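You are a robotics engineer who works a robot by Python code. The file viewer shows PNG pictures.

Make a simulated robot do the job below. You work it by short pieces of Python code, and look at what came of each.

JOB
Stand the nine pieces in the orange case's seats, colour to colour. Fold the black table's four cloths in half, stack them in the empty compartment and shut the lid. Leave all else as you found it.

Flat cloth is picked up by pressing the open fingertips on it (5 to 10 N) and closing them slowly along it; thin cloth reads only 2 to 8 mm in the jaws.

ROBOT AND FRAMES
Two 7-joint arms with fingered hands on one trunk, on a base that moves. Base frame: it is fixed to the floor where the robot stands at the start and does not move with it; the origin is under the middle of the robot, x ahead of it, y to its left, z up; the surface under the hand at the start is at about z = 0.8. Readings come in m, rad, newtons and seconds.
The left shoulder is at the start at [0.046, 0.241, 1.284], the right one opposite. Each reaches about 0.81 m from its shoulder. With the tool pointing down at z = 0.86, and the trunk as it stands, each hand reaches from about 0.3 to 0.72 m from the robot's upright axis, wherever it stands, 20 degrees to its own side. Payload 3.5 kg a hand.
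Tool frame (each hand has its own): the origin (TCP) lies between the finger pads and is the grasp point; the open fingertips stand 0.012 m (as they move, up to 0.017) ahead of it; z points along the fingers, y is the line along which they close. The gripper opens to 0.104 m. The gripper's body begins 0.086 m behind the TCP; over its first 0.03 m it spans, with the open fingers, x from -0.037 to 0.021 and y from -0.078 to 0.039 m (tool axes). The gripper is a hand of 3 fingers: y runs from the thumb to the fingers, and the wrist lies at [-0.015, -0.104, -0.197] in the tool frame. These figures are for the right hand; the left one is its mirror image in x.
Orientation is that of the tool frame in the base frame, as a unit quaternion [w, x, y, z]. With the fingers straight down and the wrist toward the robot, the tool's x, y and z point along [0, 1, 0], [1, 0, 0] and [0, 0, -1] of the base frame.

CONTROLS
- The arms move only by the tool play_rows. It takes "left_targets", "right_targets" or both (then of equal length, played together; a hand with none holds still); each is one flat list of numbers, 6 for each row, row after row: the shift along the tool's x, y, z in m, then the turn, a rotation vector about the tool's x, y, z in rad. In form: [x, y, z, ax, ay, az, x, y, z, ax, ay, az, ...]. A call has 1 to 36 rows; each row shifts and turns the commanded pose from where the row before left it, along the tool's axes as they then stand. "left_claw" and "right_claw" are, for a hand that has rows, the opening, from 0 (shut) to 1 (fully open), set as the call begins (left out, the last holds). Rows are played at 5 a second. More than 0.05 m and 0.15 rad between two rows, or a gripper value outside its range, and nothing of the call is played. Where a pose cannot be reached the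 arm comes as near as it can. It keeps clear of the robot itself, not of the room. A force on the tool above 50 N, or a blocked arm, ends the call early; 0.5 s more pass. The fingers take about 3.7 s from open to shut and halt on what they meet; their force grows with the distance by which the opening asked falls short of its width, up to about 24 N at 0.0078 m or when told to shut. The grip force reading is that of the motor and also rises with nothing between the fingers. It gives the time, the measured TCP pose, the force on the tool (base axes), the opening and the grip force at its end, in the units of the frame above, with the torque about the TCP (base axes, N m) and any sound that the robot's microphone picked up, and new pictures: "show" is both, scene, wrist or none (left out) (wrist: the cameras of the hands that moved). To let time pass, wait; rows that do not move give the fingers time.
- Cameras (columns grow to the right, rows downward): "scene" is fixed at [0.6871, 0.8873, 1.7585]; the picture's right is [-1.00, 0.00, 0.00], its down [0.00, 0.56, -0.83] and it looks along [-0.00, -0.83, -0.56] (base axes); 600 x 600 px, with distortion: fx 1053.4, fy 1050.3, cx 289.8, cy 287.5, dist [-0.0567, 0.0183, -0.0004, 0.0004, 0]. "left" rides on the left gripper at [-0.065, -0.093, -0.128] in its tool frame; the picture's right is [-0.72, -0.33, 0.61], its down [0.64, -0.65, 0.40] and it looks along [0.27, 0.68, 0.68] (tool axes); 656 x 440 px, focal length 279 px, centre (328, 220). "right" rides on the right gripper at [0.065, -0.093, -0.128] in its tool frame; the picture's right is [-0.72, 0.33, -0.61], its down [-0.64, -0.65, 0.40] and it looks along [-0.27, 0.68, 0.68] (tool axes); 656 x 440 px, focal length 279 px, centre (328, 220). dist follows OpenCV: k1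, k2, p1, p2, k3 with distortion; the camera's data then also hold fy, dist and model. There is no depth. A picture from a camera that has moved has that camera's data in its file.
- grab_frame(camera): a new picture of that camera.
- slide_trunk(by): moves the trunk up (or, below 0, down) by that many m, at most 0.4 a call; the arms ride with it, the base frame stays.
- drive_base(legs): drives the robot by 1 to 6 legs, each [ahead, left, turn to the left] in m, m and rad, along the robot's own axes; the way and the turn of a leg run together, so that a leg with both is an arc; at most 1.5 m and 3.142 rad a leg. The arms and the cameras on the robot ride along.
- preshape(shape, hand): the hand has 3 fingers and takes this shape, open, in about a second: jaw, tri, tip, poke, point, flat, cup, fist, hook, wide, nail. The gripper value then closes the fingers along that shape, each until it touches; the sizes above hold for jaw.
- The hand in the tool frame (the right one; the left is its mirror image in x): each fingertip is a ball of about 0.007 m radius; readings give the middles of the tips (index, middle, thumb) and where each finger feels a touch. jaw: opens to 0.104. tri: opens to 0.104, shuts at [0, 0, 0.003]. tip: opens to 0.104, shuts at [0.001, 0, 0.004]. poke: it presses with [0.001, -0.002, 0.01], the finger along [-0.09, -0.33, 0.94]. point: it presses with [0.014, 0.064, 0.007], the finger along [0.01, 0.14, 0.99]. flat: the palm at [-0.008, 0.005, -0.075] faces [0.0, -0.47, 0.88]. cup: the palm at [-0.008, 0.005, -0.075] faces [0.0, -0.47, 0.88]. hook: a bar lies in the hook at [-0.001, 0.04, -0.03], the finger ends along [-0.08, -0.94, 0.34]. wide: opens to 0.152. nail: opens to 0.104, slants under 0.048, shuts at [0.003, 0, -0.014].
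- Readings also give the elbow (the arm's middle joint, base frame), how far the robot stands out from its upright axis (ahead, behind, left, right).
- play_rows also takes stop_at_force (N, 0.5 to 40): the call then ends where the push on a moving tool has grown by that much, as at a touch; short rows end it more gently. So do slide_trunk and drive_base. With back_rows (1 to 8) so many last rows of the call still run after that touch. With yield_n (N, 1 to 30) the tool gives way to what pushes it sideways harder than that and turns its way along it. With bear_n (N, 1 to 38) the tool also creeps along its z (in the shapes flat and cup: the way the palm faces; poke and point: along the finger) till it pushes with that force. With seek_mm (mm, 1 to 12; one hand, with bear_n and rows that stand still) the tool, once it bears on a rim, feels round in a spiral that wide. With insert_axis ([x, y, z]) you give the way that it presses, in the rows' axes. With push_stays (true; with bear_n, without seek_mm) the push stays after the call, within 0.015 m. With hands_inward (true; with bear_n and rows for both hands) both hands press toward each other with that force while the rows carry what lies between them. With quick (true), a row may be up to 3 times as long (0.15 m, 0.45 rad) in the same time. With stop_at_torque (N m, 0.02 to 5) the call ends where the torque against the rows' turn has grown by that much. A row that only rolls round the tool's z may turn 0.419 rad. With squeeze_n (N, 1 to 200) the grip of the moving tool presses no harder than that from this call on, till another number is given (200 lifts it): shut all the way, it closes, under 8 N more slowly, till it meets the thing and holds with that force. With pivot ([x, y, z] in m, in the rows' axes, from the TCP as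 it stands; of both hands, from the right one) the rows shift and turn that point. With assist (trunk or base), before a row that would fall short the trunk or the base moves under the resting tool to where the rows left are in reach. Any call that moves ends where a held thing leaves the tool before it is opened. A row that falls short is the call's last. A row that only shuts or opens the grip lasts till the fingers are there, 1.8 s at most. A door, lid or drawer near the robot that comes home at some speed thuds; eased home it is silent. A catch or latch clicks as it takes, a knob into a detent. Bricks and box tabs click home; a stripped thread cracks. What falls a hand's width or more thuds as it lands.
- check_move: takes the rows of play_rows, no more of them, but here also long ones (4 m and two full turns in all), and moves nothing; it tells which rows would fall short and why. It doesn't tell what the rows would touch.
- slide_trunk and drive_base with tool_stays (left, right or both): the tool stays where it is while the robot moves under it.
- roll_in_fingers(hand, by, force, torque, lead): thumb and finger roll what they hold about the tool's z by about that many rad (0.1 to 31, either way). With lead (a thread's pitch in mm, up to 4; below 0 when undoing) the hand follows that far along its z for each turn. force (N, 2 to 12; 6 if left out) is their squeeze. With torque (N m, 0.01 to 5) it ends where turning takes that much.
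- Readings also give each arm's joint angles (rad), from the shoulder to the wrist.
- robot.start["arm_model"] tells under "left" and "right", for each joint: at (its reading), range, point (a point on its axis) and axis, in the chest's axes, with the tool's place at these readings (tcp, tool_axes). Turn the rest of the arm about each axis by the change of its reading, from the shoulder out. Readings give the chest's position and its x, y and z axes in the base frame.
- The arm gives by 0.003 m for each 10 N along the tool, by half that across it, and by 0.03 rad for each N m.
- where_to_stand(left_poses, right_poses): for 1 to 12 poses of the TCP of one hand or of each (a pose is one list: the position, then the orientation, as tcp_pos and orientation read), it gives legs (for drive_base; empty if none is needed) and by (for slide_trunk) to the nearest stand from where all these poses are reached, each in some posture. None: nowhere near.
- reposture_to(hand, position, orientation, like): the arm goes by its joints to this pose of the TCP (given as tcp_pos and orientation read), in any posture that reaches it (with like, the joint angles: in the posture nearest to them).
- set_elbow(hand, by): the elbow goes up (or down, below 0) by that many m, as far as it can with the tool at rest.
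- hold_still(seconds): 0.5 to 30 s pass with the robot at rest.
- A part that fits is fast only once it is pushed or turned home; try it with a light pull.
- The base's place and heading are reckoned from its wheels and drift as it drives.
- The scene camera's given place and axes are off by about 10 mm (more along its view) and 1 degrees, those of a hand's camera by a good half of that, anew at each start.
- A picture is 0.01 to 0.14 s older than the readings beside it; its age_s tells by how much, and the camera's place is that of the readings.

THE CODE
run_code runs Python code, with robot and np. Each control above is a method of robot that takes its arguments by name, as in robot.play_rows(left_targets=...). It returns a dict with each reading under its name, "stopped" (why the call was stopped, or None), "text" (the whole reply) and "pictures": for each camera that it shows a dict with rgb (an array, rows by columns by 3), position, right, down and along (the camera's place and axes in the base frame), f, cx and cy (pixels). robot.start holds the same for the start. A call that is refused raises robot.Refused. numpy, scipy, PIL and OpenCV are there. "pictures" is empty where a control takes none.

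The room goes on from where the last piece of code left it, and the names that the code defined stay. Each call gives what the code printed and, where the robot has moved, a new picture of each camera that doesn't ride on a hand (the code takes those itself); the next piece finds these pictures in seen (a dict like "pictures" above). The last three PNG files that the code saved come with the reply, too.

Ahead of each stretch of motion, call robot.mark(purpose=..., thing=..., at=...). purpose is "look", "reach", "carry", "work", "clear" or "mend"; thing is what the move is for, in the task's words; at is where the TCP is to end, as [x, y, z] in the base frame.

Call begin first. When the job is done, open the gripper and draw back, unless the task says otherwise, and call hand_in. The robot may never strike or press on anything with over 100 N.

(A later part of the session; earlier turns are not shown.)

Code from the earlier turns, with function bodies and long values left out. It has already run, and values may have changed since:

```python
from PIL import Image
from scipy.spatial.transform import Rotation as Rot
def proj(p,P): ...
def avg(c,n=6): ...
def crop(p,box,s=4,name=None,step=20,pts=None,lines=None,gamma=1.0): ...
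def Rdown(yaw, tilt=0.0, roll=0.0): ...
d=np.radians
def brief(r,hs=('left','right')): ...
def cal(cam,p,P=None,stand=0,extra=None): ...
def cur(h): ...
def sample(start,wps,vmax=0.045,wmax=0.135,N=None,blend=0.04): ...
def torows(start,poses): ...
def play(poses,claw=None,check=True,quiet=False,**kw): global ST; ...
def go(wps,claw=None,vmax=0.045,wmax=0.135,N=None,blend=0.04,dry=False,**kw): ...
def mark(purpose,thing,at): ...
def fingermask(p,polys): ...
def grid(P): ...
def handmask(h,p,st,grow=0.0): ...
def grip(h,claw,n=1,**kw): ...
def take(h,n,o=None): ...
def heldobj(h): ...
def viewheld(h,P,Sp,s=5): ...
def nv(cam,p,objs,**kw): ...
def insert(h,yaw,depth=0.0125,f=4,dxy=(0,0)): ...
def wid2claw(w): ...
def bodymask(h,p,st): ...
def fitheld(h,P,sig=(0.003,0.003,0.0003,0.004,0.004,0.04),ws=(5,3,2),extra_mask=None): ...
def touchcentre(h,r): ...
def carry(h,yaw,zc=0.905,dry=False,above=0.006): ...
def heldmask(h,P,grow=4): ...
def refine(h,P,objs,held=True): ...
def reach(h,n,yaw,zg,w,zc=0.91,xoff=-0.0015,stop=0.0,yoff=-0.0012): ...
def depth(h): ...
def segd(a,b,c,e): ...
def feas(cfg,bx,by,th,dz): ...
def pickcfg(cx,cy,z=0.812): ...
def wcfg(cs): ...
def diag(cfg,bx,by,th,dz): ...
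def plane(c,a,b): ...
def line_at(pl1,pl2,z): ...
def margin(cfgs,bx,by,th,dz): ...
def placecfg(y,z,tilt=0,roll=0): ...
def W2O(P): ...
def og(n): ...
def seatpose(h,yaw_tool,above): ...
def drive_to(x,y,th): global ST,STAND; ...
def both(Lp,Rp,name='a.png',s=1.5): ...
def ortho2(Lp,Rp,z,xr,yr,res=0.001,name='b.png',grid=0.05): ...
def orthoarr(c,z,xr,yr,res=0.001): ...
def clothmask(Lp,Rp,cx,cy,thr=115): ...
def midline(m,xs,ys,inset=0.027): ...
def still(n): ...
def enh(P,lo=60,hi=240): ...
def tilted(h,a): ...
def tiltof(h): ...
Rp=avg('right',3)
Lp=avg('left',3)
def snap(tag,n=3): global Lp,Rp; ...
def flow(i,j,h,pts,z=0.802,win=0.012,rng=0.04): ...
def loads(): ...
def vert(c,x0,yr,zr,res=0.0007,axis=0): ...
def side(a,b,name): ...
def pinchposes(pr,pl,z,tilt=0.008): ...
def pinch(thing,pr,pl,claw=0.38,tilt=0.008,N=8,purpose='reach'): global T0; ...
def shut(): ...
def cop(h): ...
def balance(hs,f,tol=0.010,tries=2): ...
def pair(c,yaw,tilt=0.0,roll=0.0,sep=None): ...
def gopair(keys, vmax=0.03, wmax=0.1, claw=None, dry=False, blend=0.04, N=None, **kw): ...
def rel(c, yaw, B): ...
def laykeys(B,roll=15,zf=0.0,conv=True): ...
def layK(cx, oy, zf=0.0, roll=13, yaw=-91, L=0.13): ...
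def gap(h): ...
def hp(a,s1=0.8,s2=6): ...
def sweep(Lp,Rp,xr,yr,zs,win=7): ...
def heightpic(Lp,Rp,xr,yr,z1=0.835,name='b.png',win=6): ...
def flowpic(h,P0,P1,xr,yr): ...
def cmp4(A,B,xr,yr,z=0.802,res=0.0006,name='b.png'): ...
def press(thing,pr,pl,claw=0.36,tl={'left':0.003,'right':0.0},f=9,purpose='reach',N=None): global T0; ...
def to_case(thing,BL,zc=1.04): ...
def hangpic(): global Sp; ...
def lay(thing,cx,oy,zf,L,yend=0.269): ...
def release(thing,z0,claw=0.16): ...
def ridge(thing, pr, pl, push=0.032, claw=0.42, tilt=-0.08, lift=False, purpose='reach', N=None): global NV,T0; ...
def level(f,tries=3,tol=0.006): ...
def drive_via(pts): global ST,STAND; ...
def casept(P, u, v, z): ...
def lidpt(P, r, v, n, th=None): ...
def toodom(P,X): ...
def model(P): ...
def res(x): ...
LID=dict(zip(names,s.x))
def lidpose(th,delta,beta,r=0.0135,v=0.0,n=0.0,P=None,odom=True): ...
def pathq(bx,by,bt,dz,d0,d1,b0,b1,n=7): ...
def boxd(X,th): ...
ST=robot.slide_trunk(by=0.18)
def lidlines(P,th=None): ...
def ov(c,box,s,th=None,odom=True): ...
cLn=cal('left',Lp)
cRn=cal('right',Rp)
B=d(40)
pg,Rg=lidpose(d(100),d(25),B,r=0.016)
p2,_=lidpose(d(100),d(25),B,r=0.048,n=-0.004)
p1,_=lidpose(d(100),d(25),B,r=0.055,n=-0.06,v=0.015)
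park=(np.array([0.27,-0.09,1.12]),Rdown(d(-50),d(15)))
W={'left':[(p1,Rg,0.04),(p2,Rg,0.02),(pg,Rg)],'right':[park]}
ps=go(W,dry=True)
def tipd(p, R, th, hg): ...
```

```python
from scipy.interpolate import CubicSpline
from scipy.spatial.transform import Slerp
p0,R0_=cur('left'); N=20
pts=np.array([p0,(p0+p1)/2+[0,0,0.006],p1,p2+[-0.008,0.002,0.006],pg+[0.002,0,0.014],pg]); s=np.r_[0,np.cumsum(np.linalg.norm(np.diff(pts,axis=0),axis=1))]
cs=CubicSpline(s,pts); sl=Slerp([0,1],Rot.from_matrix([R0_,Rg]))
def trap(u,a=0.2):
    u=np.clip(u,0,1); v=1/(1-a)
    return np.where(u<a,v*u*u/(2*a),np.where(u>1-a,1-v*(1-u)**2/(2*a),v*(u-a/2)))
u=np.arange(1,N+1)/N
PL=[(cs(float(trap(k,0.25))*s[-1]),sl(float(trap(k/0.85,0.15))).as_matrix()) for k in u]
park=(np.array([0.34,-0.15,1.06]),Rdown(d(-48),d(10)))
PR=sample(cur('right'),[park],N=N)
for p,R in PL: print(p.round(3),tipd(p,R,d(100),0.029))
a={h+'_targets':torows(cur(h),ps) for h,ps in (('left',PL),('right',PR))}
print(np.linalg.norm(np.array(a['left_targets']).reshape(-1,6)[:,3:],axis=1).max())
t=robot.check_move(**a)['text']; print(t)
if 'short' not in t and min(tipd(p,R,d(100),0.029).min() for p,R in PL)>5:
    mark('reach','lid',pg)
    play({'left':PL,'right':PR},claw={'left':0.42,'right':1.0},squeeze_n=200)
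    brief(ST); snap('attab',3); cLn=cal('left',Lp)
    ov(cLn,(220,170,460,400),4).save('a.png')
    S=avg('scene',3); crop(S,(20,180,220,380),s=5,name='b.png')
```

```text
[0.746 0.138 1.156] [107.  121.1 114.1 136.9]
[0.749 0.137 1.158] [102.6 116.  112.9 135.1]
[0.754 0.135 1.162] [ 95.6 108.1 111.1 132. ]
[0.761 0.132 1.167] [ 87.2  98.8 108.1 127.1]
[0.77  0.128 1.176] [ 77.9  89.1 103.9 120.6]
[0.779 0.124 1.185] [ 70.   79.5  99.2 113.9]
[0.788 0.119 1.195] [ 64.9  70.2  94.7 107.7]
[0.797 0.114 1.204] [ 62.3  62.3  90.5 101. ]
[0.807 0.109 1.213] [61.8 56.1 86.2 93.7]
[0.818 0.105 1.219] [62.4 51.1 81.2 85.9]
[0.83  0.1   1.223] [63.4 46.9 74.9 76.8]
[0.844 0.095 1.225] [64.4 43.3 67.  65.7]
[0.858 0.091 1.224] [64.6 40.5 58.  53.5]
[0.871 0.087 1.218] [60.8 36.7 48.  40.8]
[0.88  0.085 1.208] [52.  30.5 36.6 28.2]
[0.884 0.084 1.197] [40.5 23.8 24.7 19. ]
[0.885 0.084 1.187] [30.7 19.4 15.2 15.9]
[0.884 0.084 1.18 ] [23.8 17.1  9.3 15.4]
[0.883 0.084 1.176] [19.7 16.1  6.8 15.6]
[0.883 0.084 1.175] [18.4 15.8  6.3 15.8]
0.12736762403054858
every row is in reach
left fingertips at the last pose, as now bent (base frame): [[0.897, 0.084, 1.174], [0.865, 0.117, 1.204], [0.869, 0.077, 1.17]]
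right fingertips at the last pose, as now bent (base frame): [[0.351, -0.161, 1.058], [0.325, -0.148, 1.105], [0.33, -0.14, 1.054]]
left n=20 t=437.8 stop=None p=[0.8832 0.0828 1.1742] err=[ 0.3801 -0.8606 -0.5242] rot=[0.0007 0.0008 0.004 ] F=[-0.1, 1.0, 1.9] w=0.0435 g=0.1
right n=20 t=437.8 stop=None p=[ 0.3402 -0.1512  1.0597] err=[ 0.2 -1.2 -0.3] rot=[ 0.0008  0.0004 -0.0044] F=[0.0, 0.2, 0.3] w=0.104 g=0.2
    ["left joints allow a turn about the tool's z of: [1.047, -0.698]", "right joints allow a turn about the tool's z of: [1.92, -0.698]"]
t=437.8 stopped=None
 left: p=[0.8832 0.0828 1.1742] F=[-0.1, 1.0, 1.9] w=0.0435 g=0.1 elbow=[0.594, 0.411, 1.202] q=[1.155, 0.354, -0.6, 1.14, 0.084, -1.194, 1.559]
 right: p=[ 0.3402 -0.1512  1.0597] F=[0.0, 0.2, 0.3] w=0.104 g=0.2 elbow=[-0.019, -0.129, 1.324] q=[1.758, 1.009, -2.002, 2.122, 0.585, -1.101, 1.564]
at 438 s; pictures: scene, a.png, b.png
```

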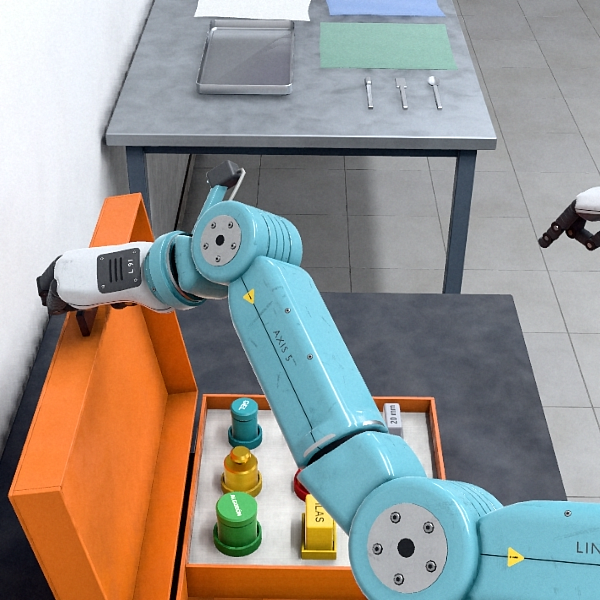

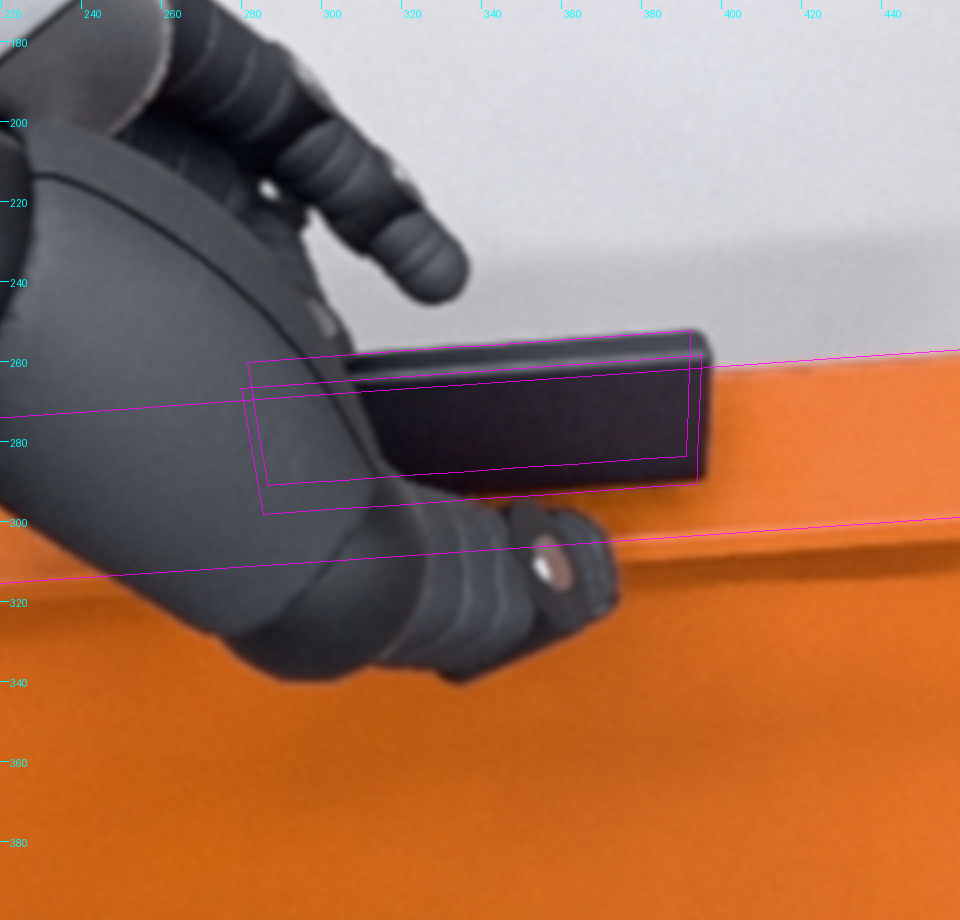

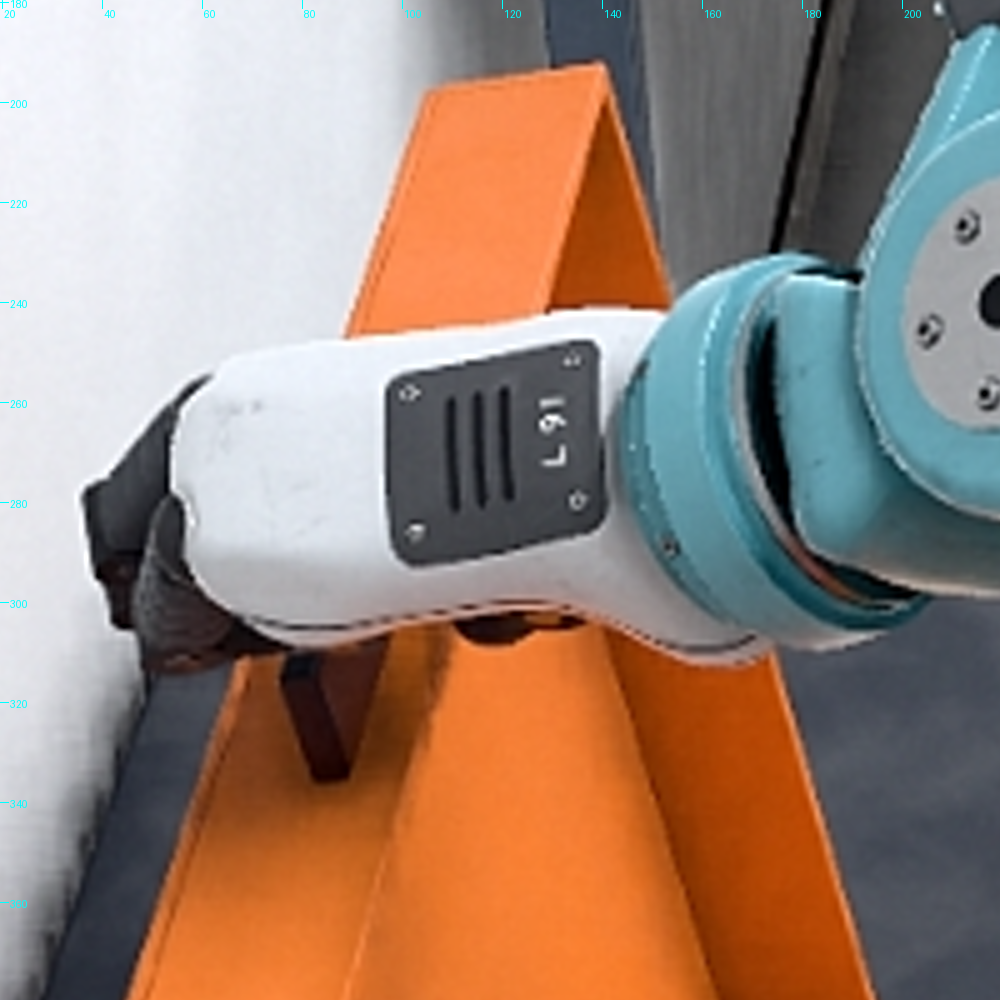

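```python
def arcpose(thd,**k):
    return lidpose(d(thd),d(np.interp(thd,[0,50,100],[-27,-3,25])),B,r=np.interp(thd,[0,50,100],[0.013,0.014,0.016]),**k)
F0=np.array(ST['left_force']); 
n=15; ths=100-48*trap(np.arange(1,n+1)/n,0.3)
PL=[arcpose(100)]*4+[arcpose(t) for t in ths]
rest=[arcpose(t) for t in np.linspace(52,0,12)]
print(robot.check_move(left_targets=torows(cur('left'),PL+rest))['text'])
mark('work','lid',PL[-1][0])
play({'left':PL},claw={'left':0.12})
brief(ST,('left',)); print(ST['left_fingertips'],ST.get('left_touch'),np.array(ST['left_force'])-F0)
p,R=cur('left'); wr=p+R@np.array([0.015,-0.104,-0.197]); print('fore',boxd(np.linspace(ST['left_elbow'],wr,20),d(52)))
snap('half',3); cLn=cal('left',Lp)
ov(cLn,(220,170,460,400),4,th=d(52)).save('a.png')
S=avg('scene',3); ov(cal('scene',S),(100,150,600,600),2,th=d(52),odom=False).save('b.png')
```

```text
every row is in reach
left fingertips at the last pose, as now bent (base frame): [[0.505, 0.08, 0.901], [0.465, 0.126, 0.894], [0.484, 0.098, 0.848]]
left n=19 t=441.0 stop=stopped in row 15 (left hand): the held thing left the tool; the commanded pose is now the measured one p=[0.6813 0.088  1.1533] err=[54.0348 -0.2615 31.2907] rot=[-0.0399  0.1124  0.061 ] F=[0.3, 0.8, 2.1] w=0.0108 g=0.0
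    ['left_touch: [[0.0002, 0.0077, 0.0043], -, -]', "left joints allow a turn about the tool's z of: [6.283, -1.745]", 'stopped in row 15 (left hand): the held thing left the tool; the commanded pose is now the measured one']
t=441.0 stopped=stopped in row 15 (left hand): the held thing left the tool; the commanded pose is now the measured one
 left: p=[0.6813 0.088  1.1533] F=[0.3, 0.8, 2.1] w=0.0108 g=0.0 elbow=[0.557, 0.479, 1.111] q=[0.756, 0.457, -0.833, 1.988, -0.342, -1.415, 1.682]
[[0.0002, 0.0153, 0.0045], [0.009, -0.0039, -0.0491], [0.0006, -0.0144, 0.0029]] [[0.0002, 0.0077, 0.0043], None, None] [ 0.4 -0.2  0.2]
fore 0.1167748383065594
at 441 s; pictures: scene, a.png, b.png
```

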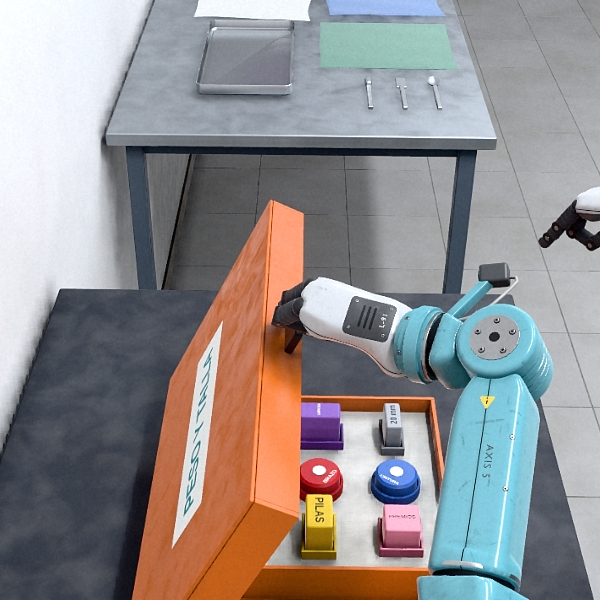

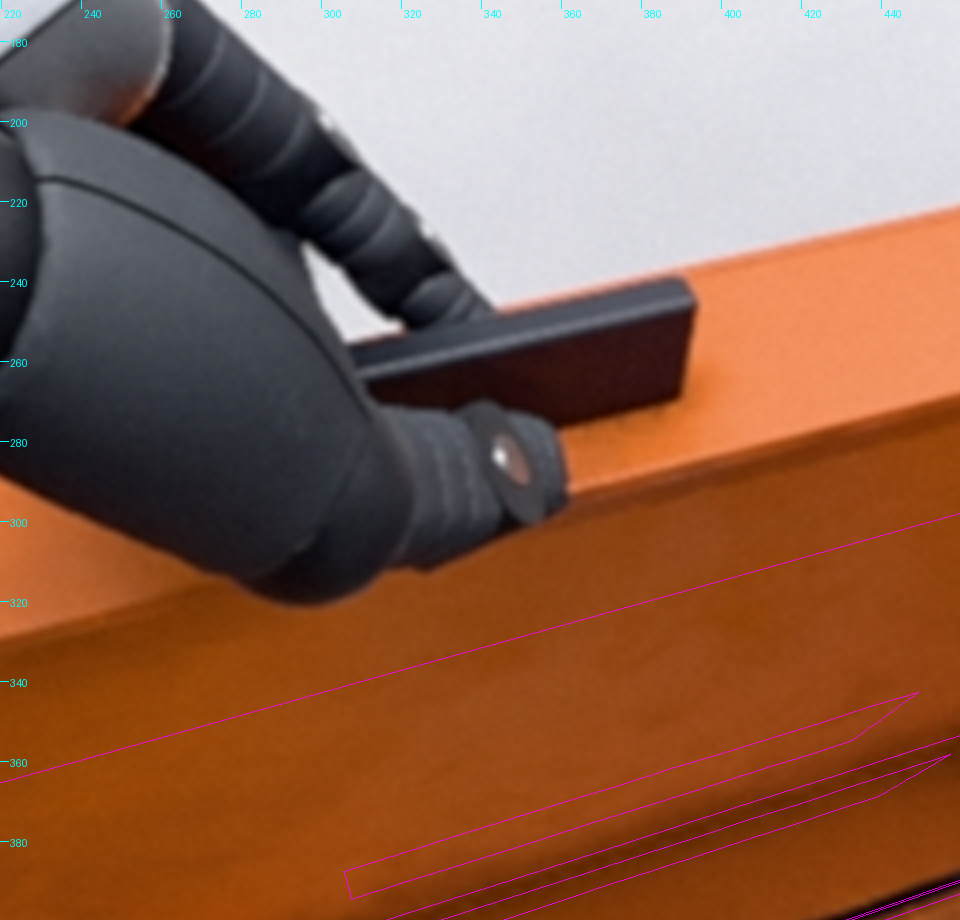

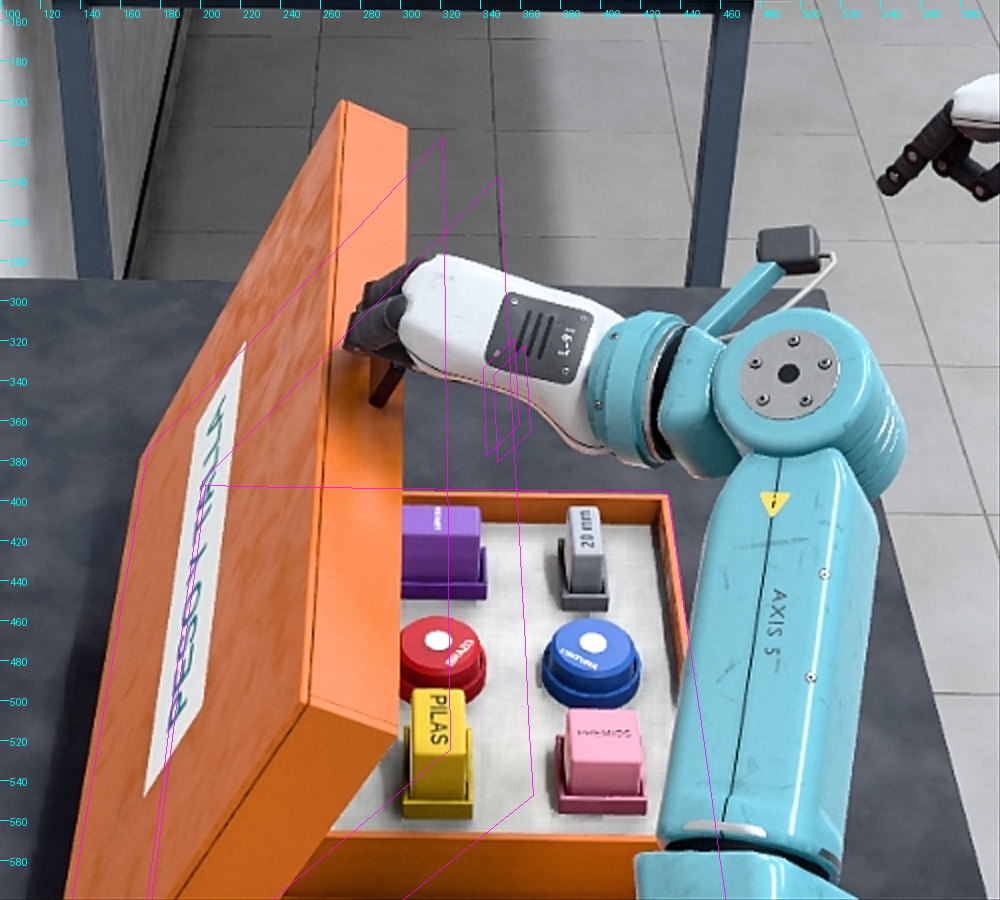

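```python
p,R=cur('left'); tt=np.linspace(50,75,251); th0=tt[np.argmin([np.linalg.norm(arcpose(t)[0]-p) for t in tt])]; print(th0,(arcpose(th0)[0]-p)*1000)
n=20; ths=th0+(2.5-th0)*trap(np.arange(1,n+1)/n,0.3)
PL=[arcpose(t) for t in ths]
mark('work','lid',PL[-1][0])
play({'left':PL})
brief(ST,('left',)); print(ST['left_fingertips'],ST.get('left_touch'),np.array(ST['left_force'])-F0)
snap('near',3); cLn=cal('left',Lp)
ov(cLn,(220,170,460,400),4,th=d(2.5)).save('a.png')
S=avg('scene',3); ov(cal('scene',S),(150,300,600,600),2.4,th=d(2.5),odom=False).save('b.png')
```

```text
63.2 [ 0.0419 -0.6714 -0.051 ]
left n=20 t=445.5 stop=None p=[0.4933 0.0901 0.8899] err=[-0.3795 -0.199  -0.2472] rot=[ 0.0005 -0.0024 -0.0032] F=[-2.0, 0.1, 1.0] w=0.0144 g=0.1
    ['left_touch: [[0.0053, 0.0134, 0.0113], -, [0.0007, -0.0105, -0.0048]]', "left joints allow a turn about the tool's z of: [5.411, -0.698]"]
t=445.5 stopped=None
 left: p=[0.4933 0.0901 0.8899] F=[-2.0, 0.1, 1.0] w=0.0144 g=0.1 elbow=[0.433, 0.468, 1.032] q=[0.428, 0.169, -1.494, 1.225, -1.401, -1.424, 2.084]
[[-0.0016, 0.013, 0.004], [0.0096, -0.0041, -0.0473], [0.0006, -0.0144, 0.0029]] [[0.0053, 0.0134, 0.0113], None, [0.0007, -0.0105, -0.0048]] [-1.9 -0.9 -0.9]
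at 446 s; pictures: scene, a.png, b.png
```

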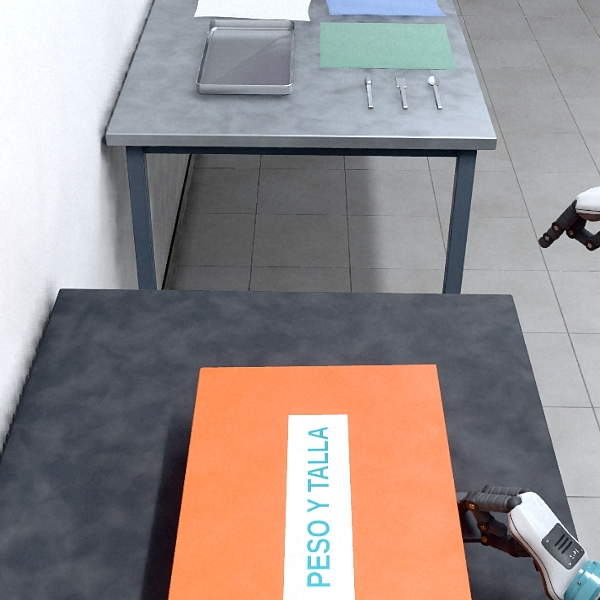

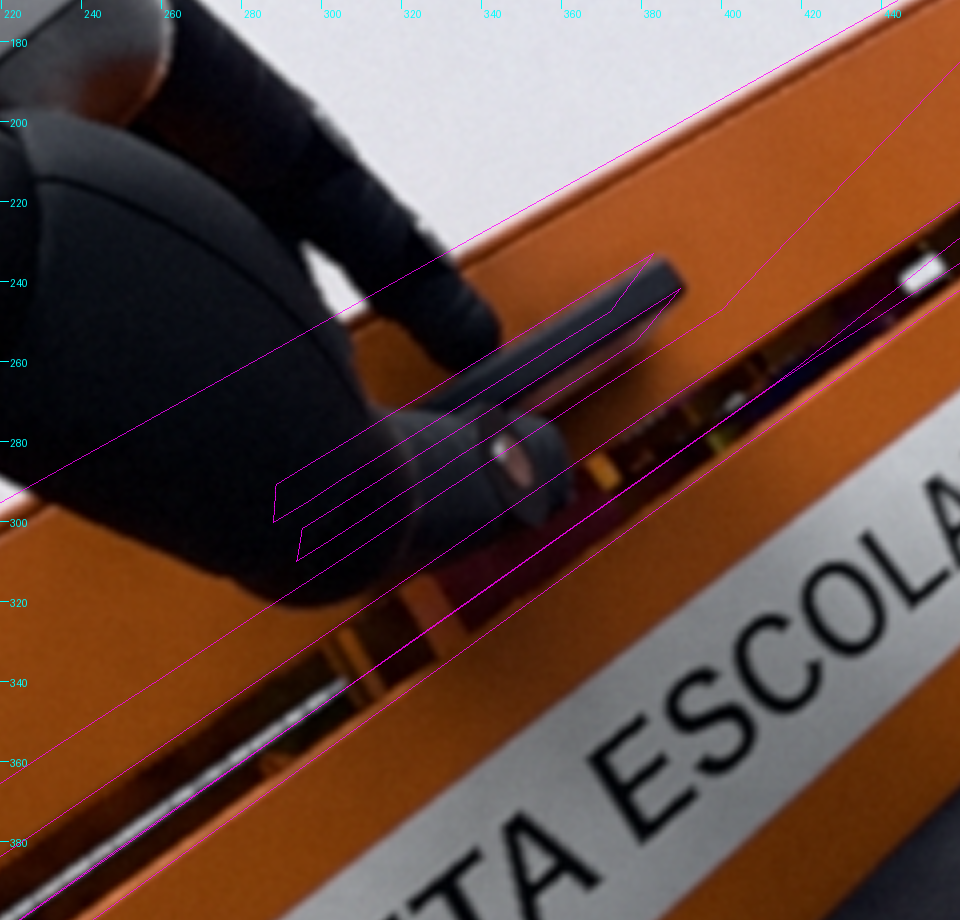

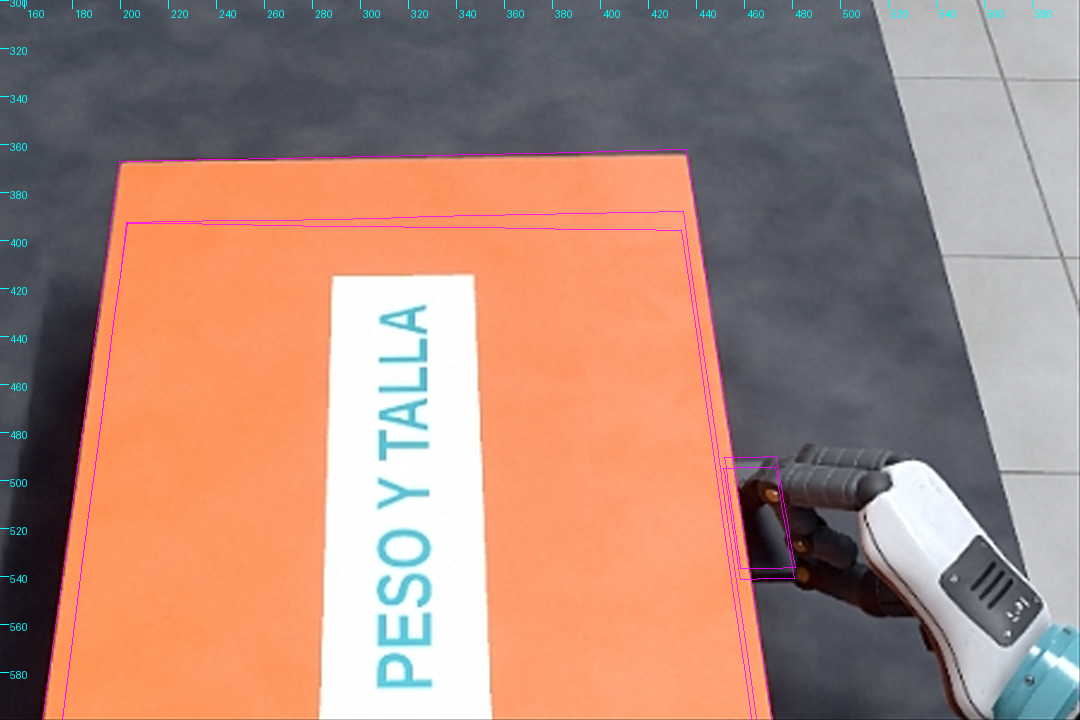

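```python
F1=np.array(ST['left_force'])
PL=[lidpose(d(t),d(-27),B,r=0.014) for t in np.linspace(2.5,-1.5,10)[1:]]
mark('work','lid',PL[-1][0])
play({'left':PL},stop_at_force=5)
brief(ST,('left',)); print(ST['left_fingertips'],ST.get('left_touch'),np.array(ST['left_force'])-F1, lidpose(0,d(-27),B,r=0.014)[0])
snap('shut',4); cLn=cal('left',Lp)
side(ov(cLn,(300,160,520,380),3.5,th=0),enh(crop(cLn,(300,160,520,380),s=3.5,gamma=0.7)) if False else crop(cLn,(300,160,520,380),s=3.5,gamma=0.7),'a.png')
Image.fromarray(Lp['rgb']).resize((1312,880),Image.LANCZOS).save('b.png')
S=avg('scene',3); ov(cal('scene',S),(150,300,600,600),2.4,th=0,odom=False).save('c.png')
```

```text
left n=9 t=447.9 stop=stopped in row 9 (left hand): the force on the tool changed by as much as was asked; the commanded pose now lies on the row's line, as far along as the tool got p=[0.4908 0.0904 0.8745] err=[-0.5606  0.0858  6.6355] rot=[-0.004   0.01   -0.0009] F=[-0.6, 1.1, 3.6] w=0.0111 g=0.0
    ['left_touch: [[0.0016, 0.0125, 0.0092], -, -]', "left joints allow a turn about the tool's z of: [4.712, -0.524]", "stopped in row 9 (left hand): the force on the tool changed by as much as was asked; the commanded pose now lies on the row's line, as far along as the tool got"]
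t=447.9 stopped=stopped in row 9 (left hand): the force on the tool changed by as much as was asked; the commanded pose now lies on the row's line, as far along as the tool got
 left: p=[0.4908 0.0904 0.8745] F=[-0.6, 1.1, 3.6] w=0.0111 g=0.0 elbow=[0.421, 0.458, 1.03] q=[0.419, 0.117, -1.508, 1.094, -1.442, -1.442, 2.136]
[[0.0004, 0.0136, 0.0032], [0.0096, -0.0041, -0.0473], [0.0006, -0.0144, 0.0029]] [[0.0016, 0.0125, 0.0092], None, None] [1.4 1.  2.6] [0.4917 0.0903 0.8763]
at 448 s; pictures: scene, a.png, b.png, c.png
```

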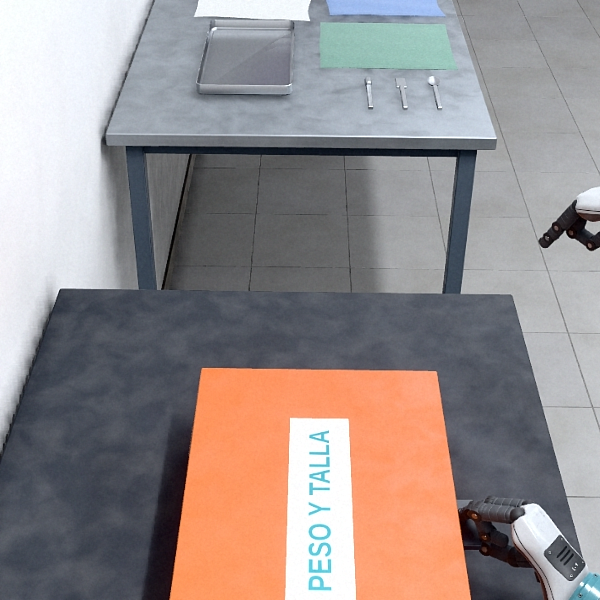

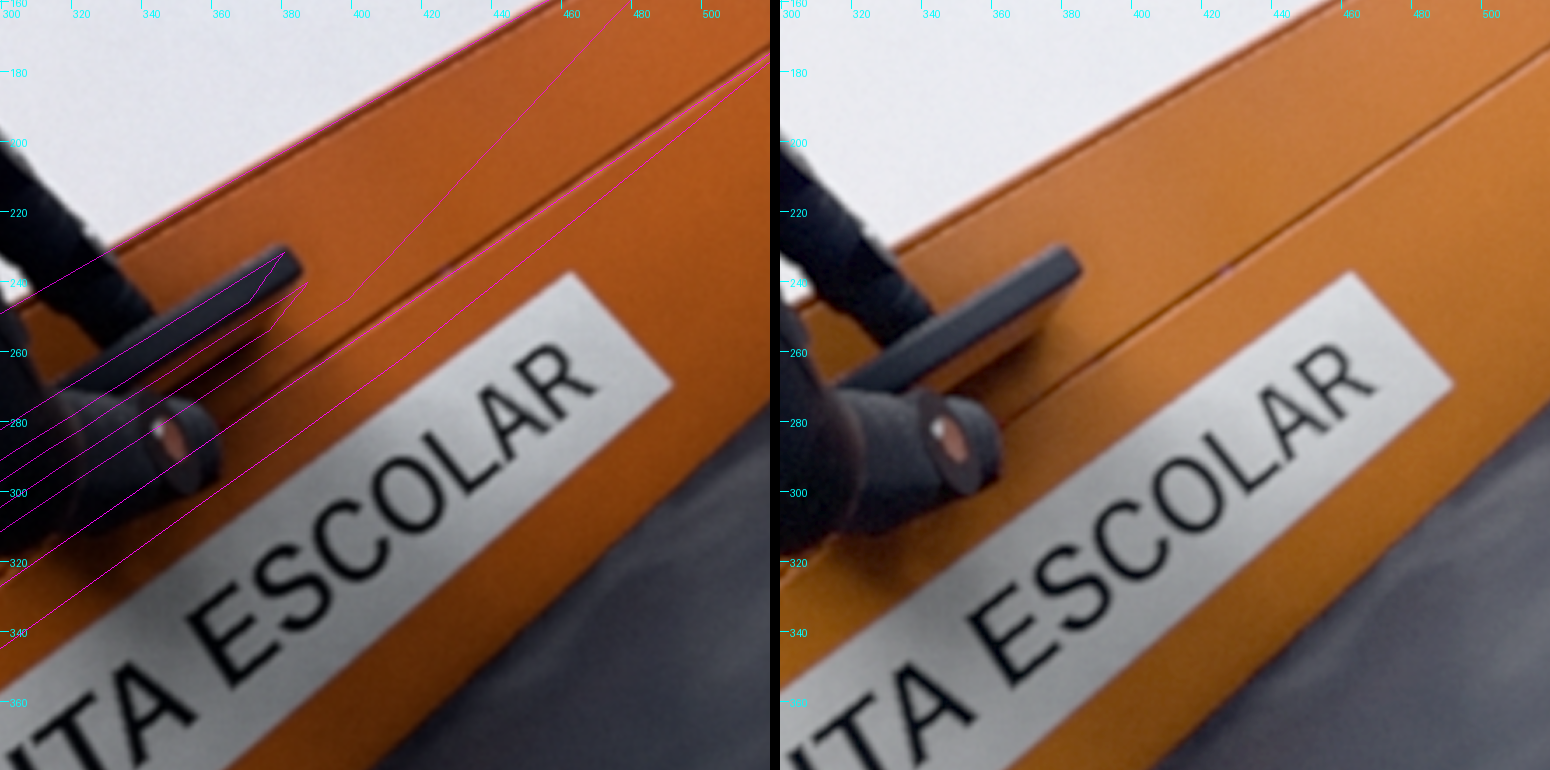

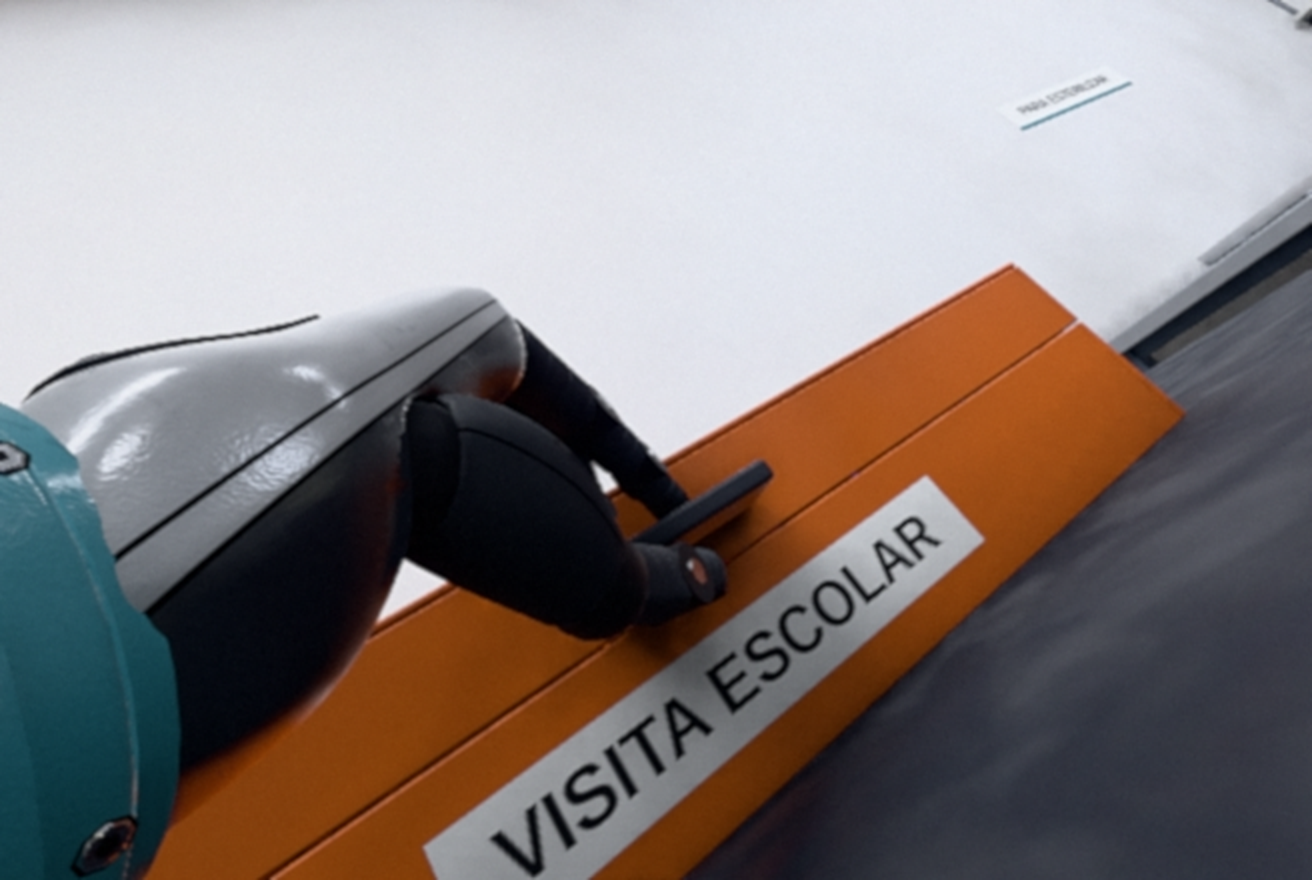

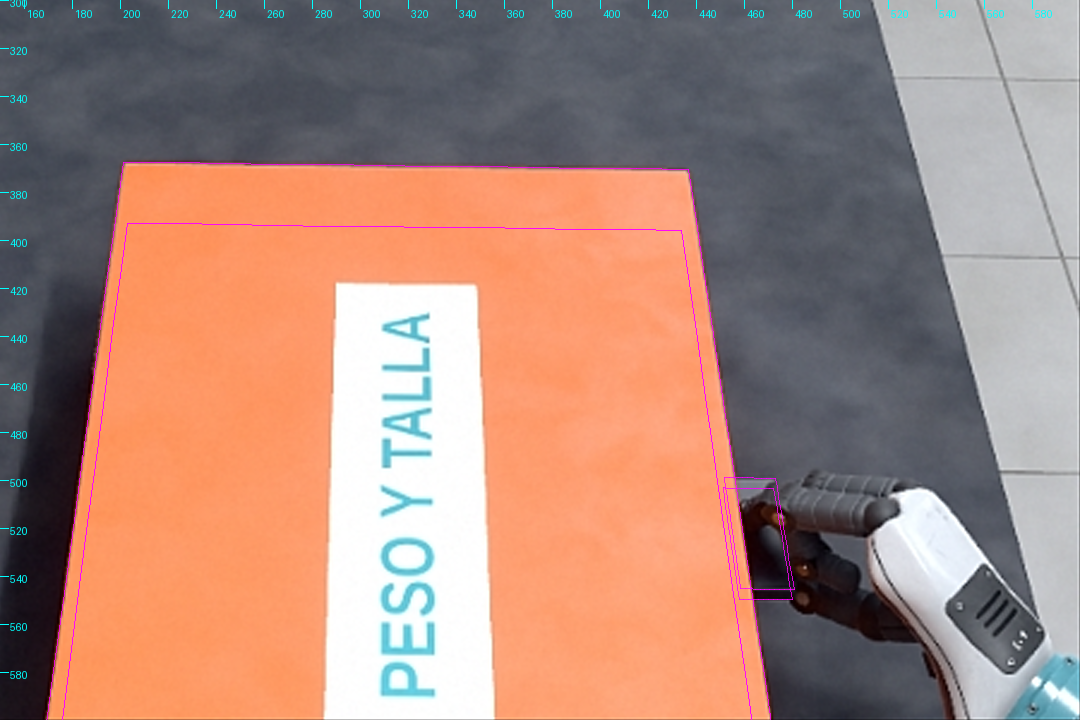

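```python
p0,R0_=cur('left'); pe=np.array([0.44,0.085,1.03]); Re=Rdown(d(-41),d(30)); N=14
pts=np.array([p0,p0+[-0.018,-0.001,0.001],p0+[-0.04,-0.004,0.012],p0+[-0.052,-0.006,0.06],pe]); s=np.r_[0,np.cumsum(np.linalg.norm(np.diff(pts,axis=0),axis=1))]
cs=CubicSpline(s,pts); sl=Slerp([0,1],Rot.from_matrix([R0_,Re])); u=np.arange(1,N+1)/N
PL=[(cs(float(trap(k,0.3))*s[-1]),sl(float(trap((k-0.2)/0.8,0.3))).as_matrix()) for k in u]
cl=[tipd(p,R,0,min(0.059,0.0135+0.0028*(i+1))) for i,(p,R) in enumerate(PL)]
for (p,R),c in zip(PL,cl): print(p.round(3),c)
t=robot.check_move(left_targets=torows(cur('left'),PL))['text']; print(t)
if 'short' not in t and min(c.min() for c in cl[1:])>1.5:
    mark('clear','lid',pe)
    play({'left':PL},claw={'left':1.0}); brief(ST)
    snap('end',3); side(Image.fromarray(Lp['rgb']),Image.fromarray(Rp['rgb']),'a.png')
    S=avg('scene',3); ov(cal('scene',S),(150,300,600,600),2.4,th=0,odom=False).save('b.png')
    side(Image.fromarray(robot.start['pictures']['scene']['rgb']),Image.fromarray(S['rgb']),'c.png')
```

```text
[0.489 0.09  0.874] [ 4.6  2.2 15.5  6.1]
[0.482 0.09  0.874] [10.5  4.7 23.5  9.8]
[0.47  0.089 0.876] [21.   9.5 35.9 17.6]
[0.456 0.087 0.883] [34.6 23.4 51.6 29.5]
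[0.444 0.085 0.896] [47.1 41.8 65.  40.9]
[0.439 0.084 0.915] [58.1 60.3 72.3 48.9]
[0.439 0.084 0.936] [70.9 80.1 75.3 58.2]
[0.442 0.085 0.959] [ 86.9 101.4  79.9  71.2]
[0.445 0.085 0.982] [104.8 122.8  89.3  87.6]
[0.447 0.086 1.003] [122.3 142.3 102.6 105.4]
[0.447 0.086 1.017] [134.7 155.6 115.8 120.4]
[0.444 0.085 1.025] [142.  163.  125.9 130.7]
[0.441 0.085 1.029] [145.7 166.8 132.2 136.5]
[0.44  0.085 1.03 ] [147.4 168.7 134.5 138.3]
every row is in reach
left fingertips at the last pose, as now bent (base frame): [[0.453, 0.075, 1.033], [0.427, 0.109, 1.068], [0.433, 0.091, 1.019]]
left n=14 t=451.1 stop=None p=[0.4416 0.0846 1.0295] err=[ 1.6 -0.4 -0.5] rot=[ 0.0037 -0.001   0.0036] F=[0.4, 0.8, 0.7] w=0.0981 g=0.1
    ["left joints allow a turn about the tool's z of: [5.236, -0.349]"]
t=451.1 stopped=None
 left: p=[0.4416 0.0846 1.0295] F=[0.4, 0.8, 0.7] w=0.0981 g=0.1 elbow=[0.431, 0.445, 1.038] q=[0.449, 0.103, -1.176, 2.054, -0.682, -1.628, 1.047]
 right: p=[ 0.3402 -0.1508  1.0596] F=[-0.6, 0.0, 0.4] w=0.104 g=0.1 elbow=[-0.019, -0.129, 1.324] q=[1.754, 1.009, -2.002, 2.122, 0.581, -1.101, 1.567]
at 451 s; pictures: scene, a.png, b.png, c.png
```

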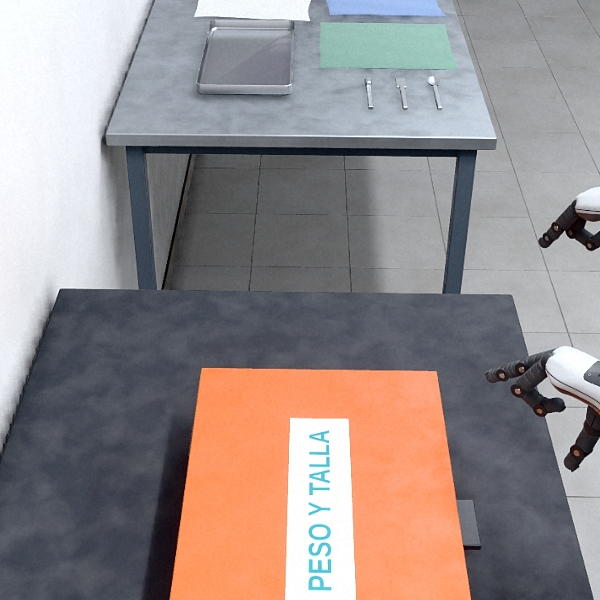

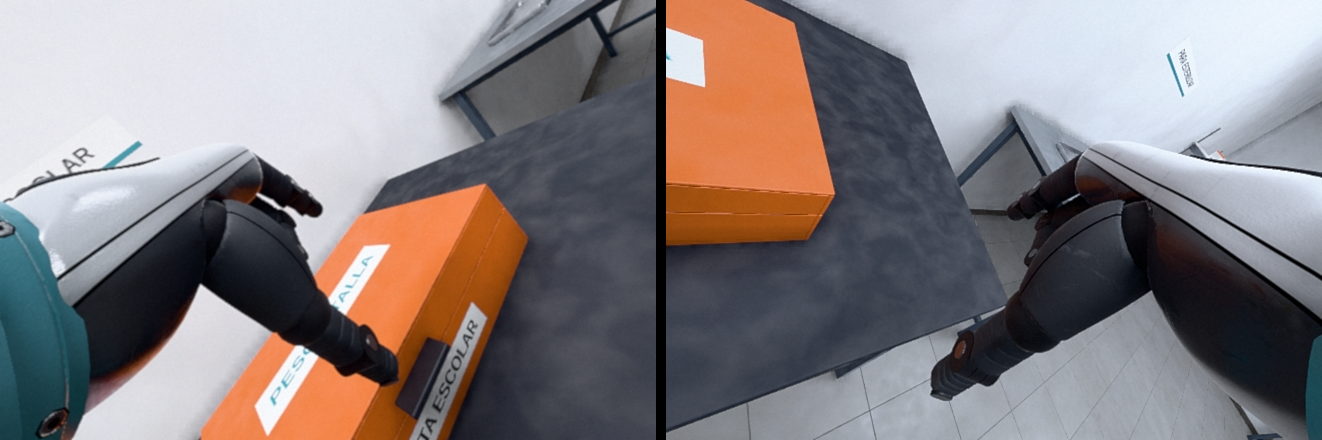

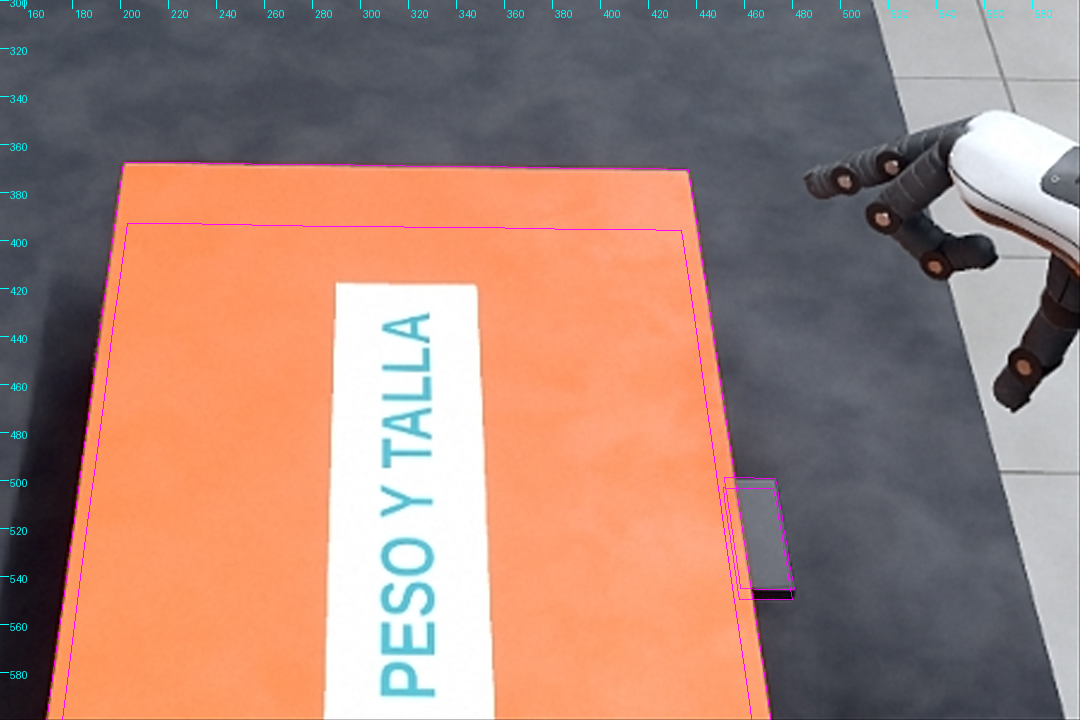

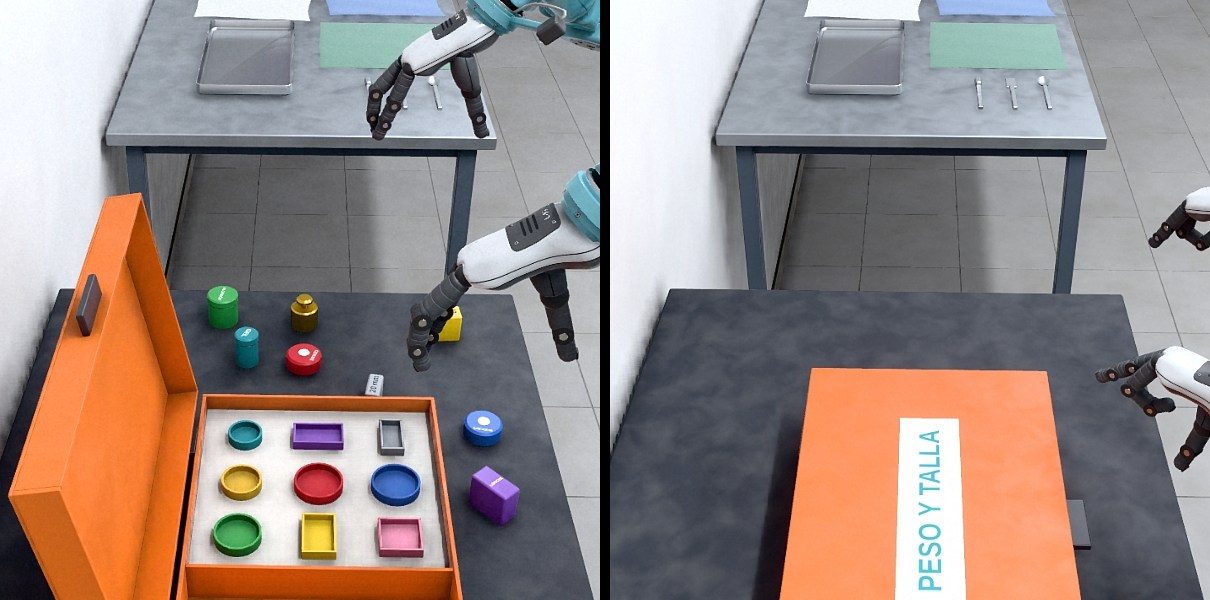

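Request:
hand_in()

```text
Handed in.
```

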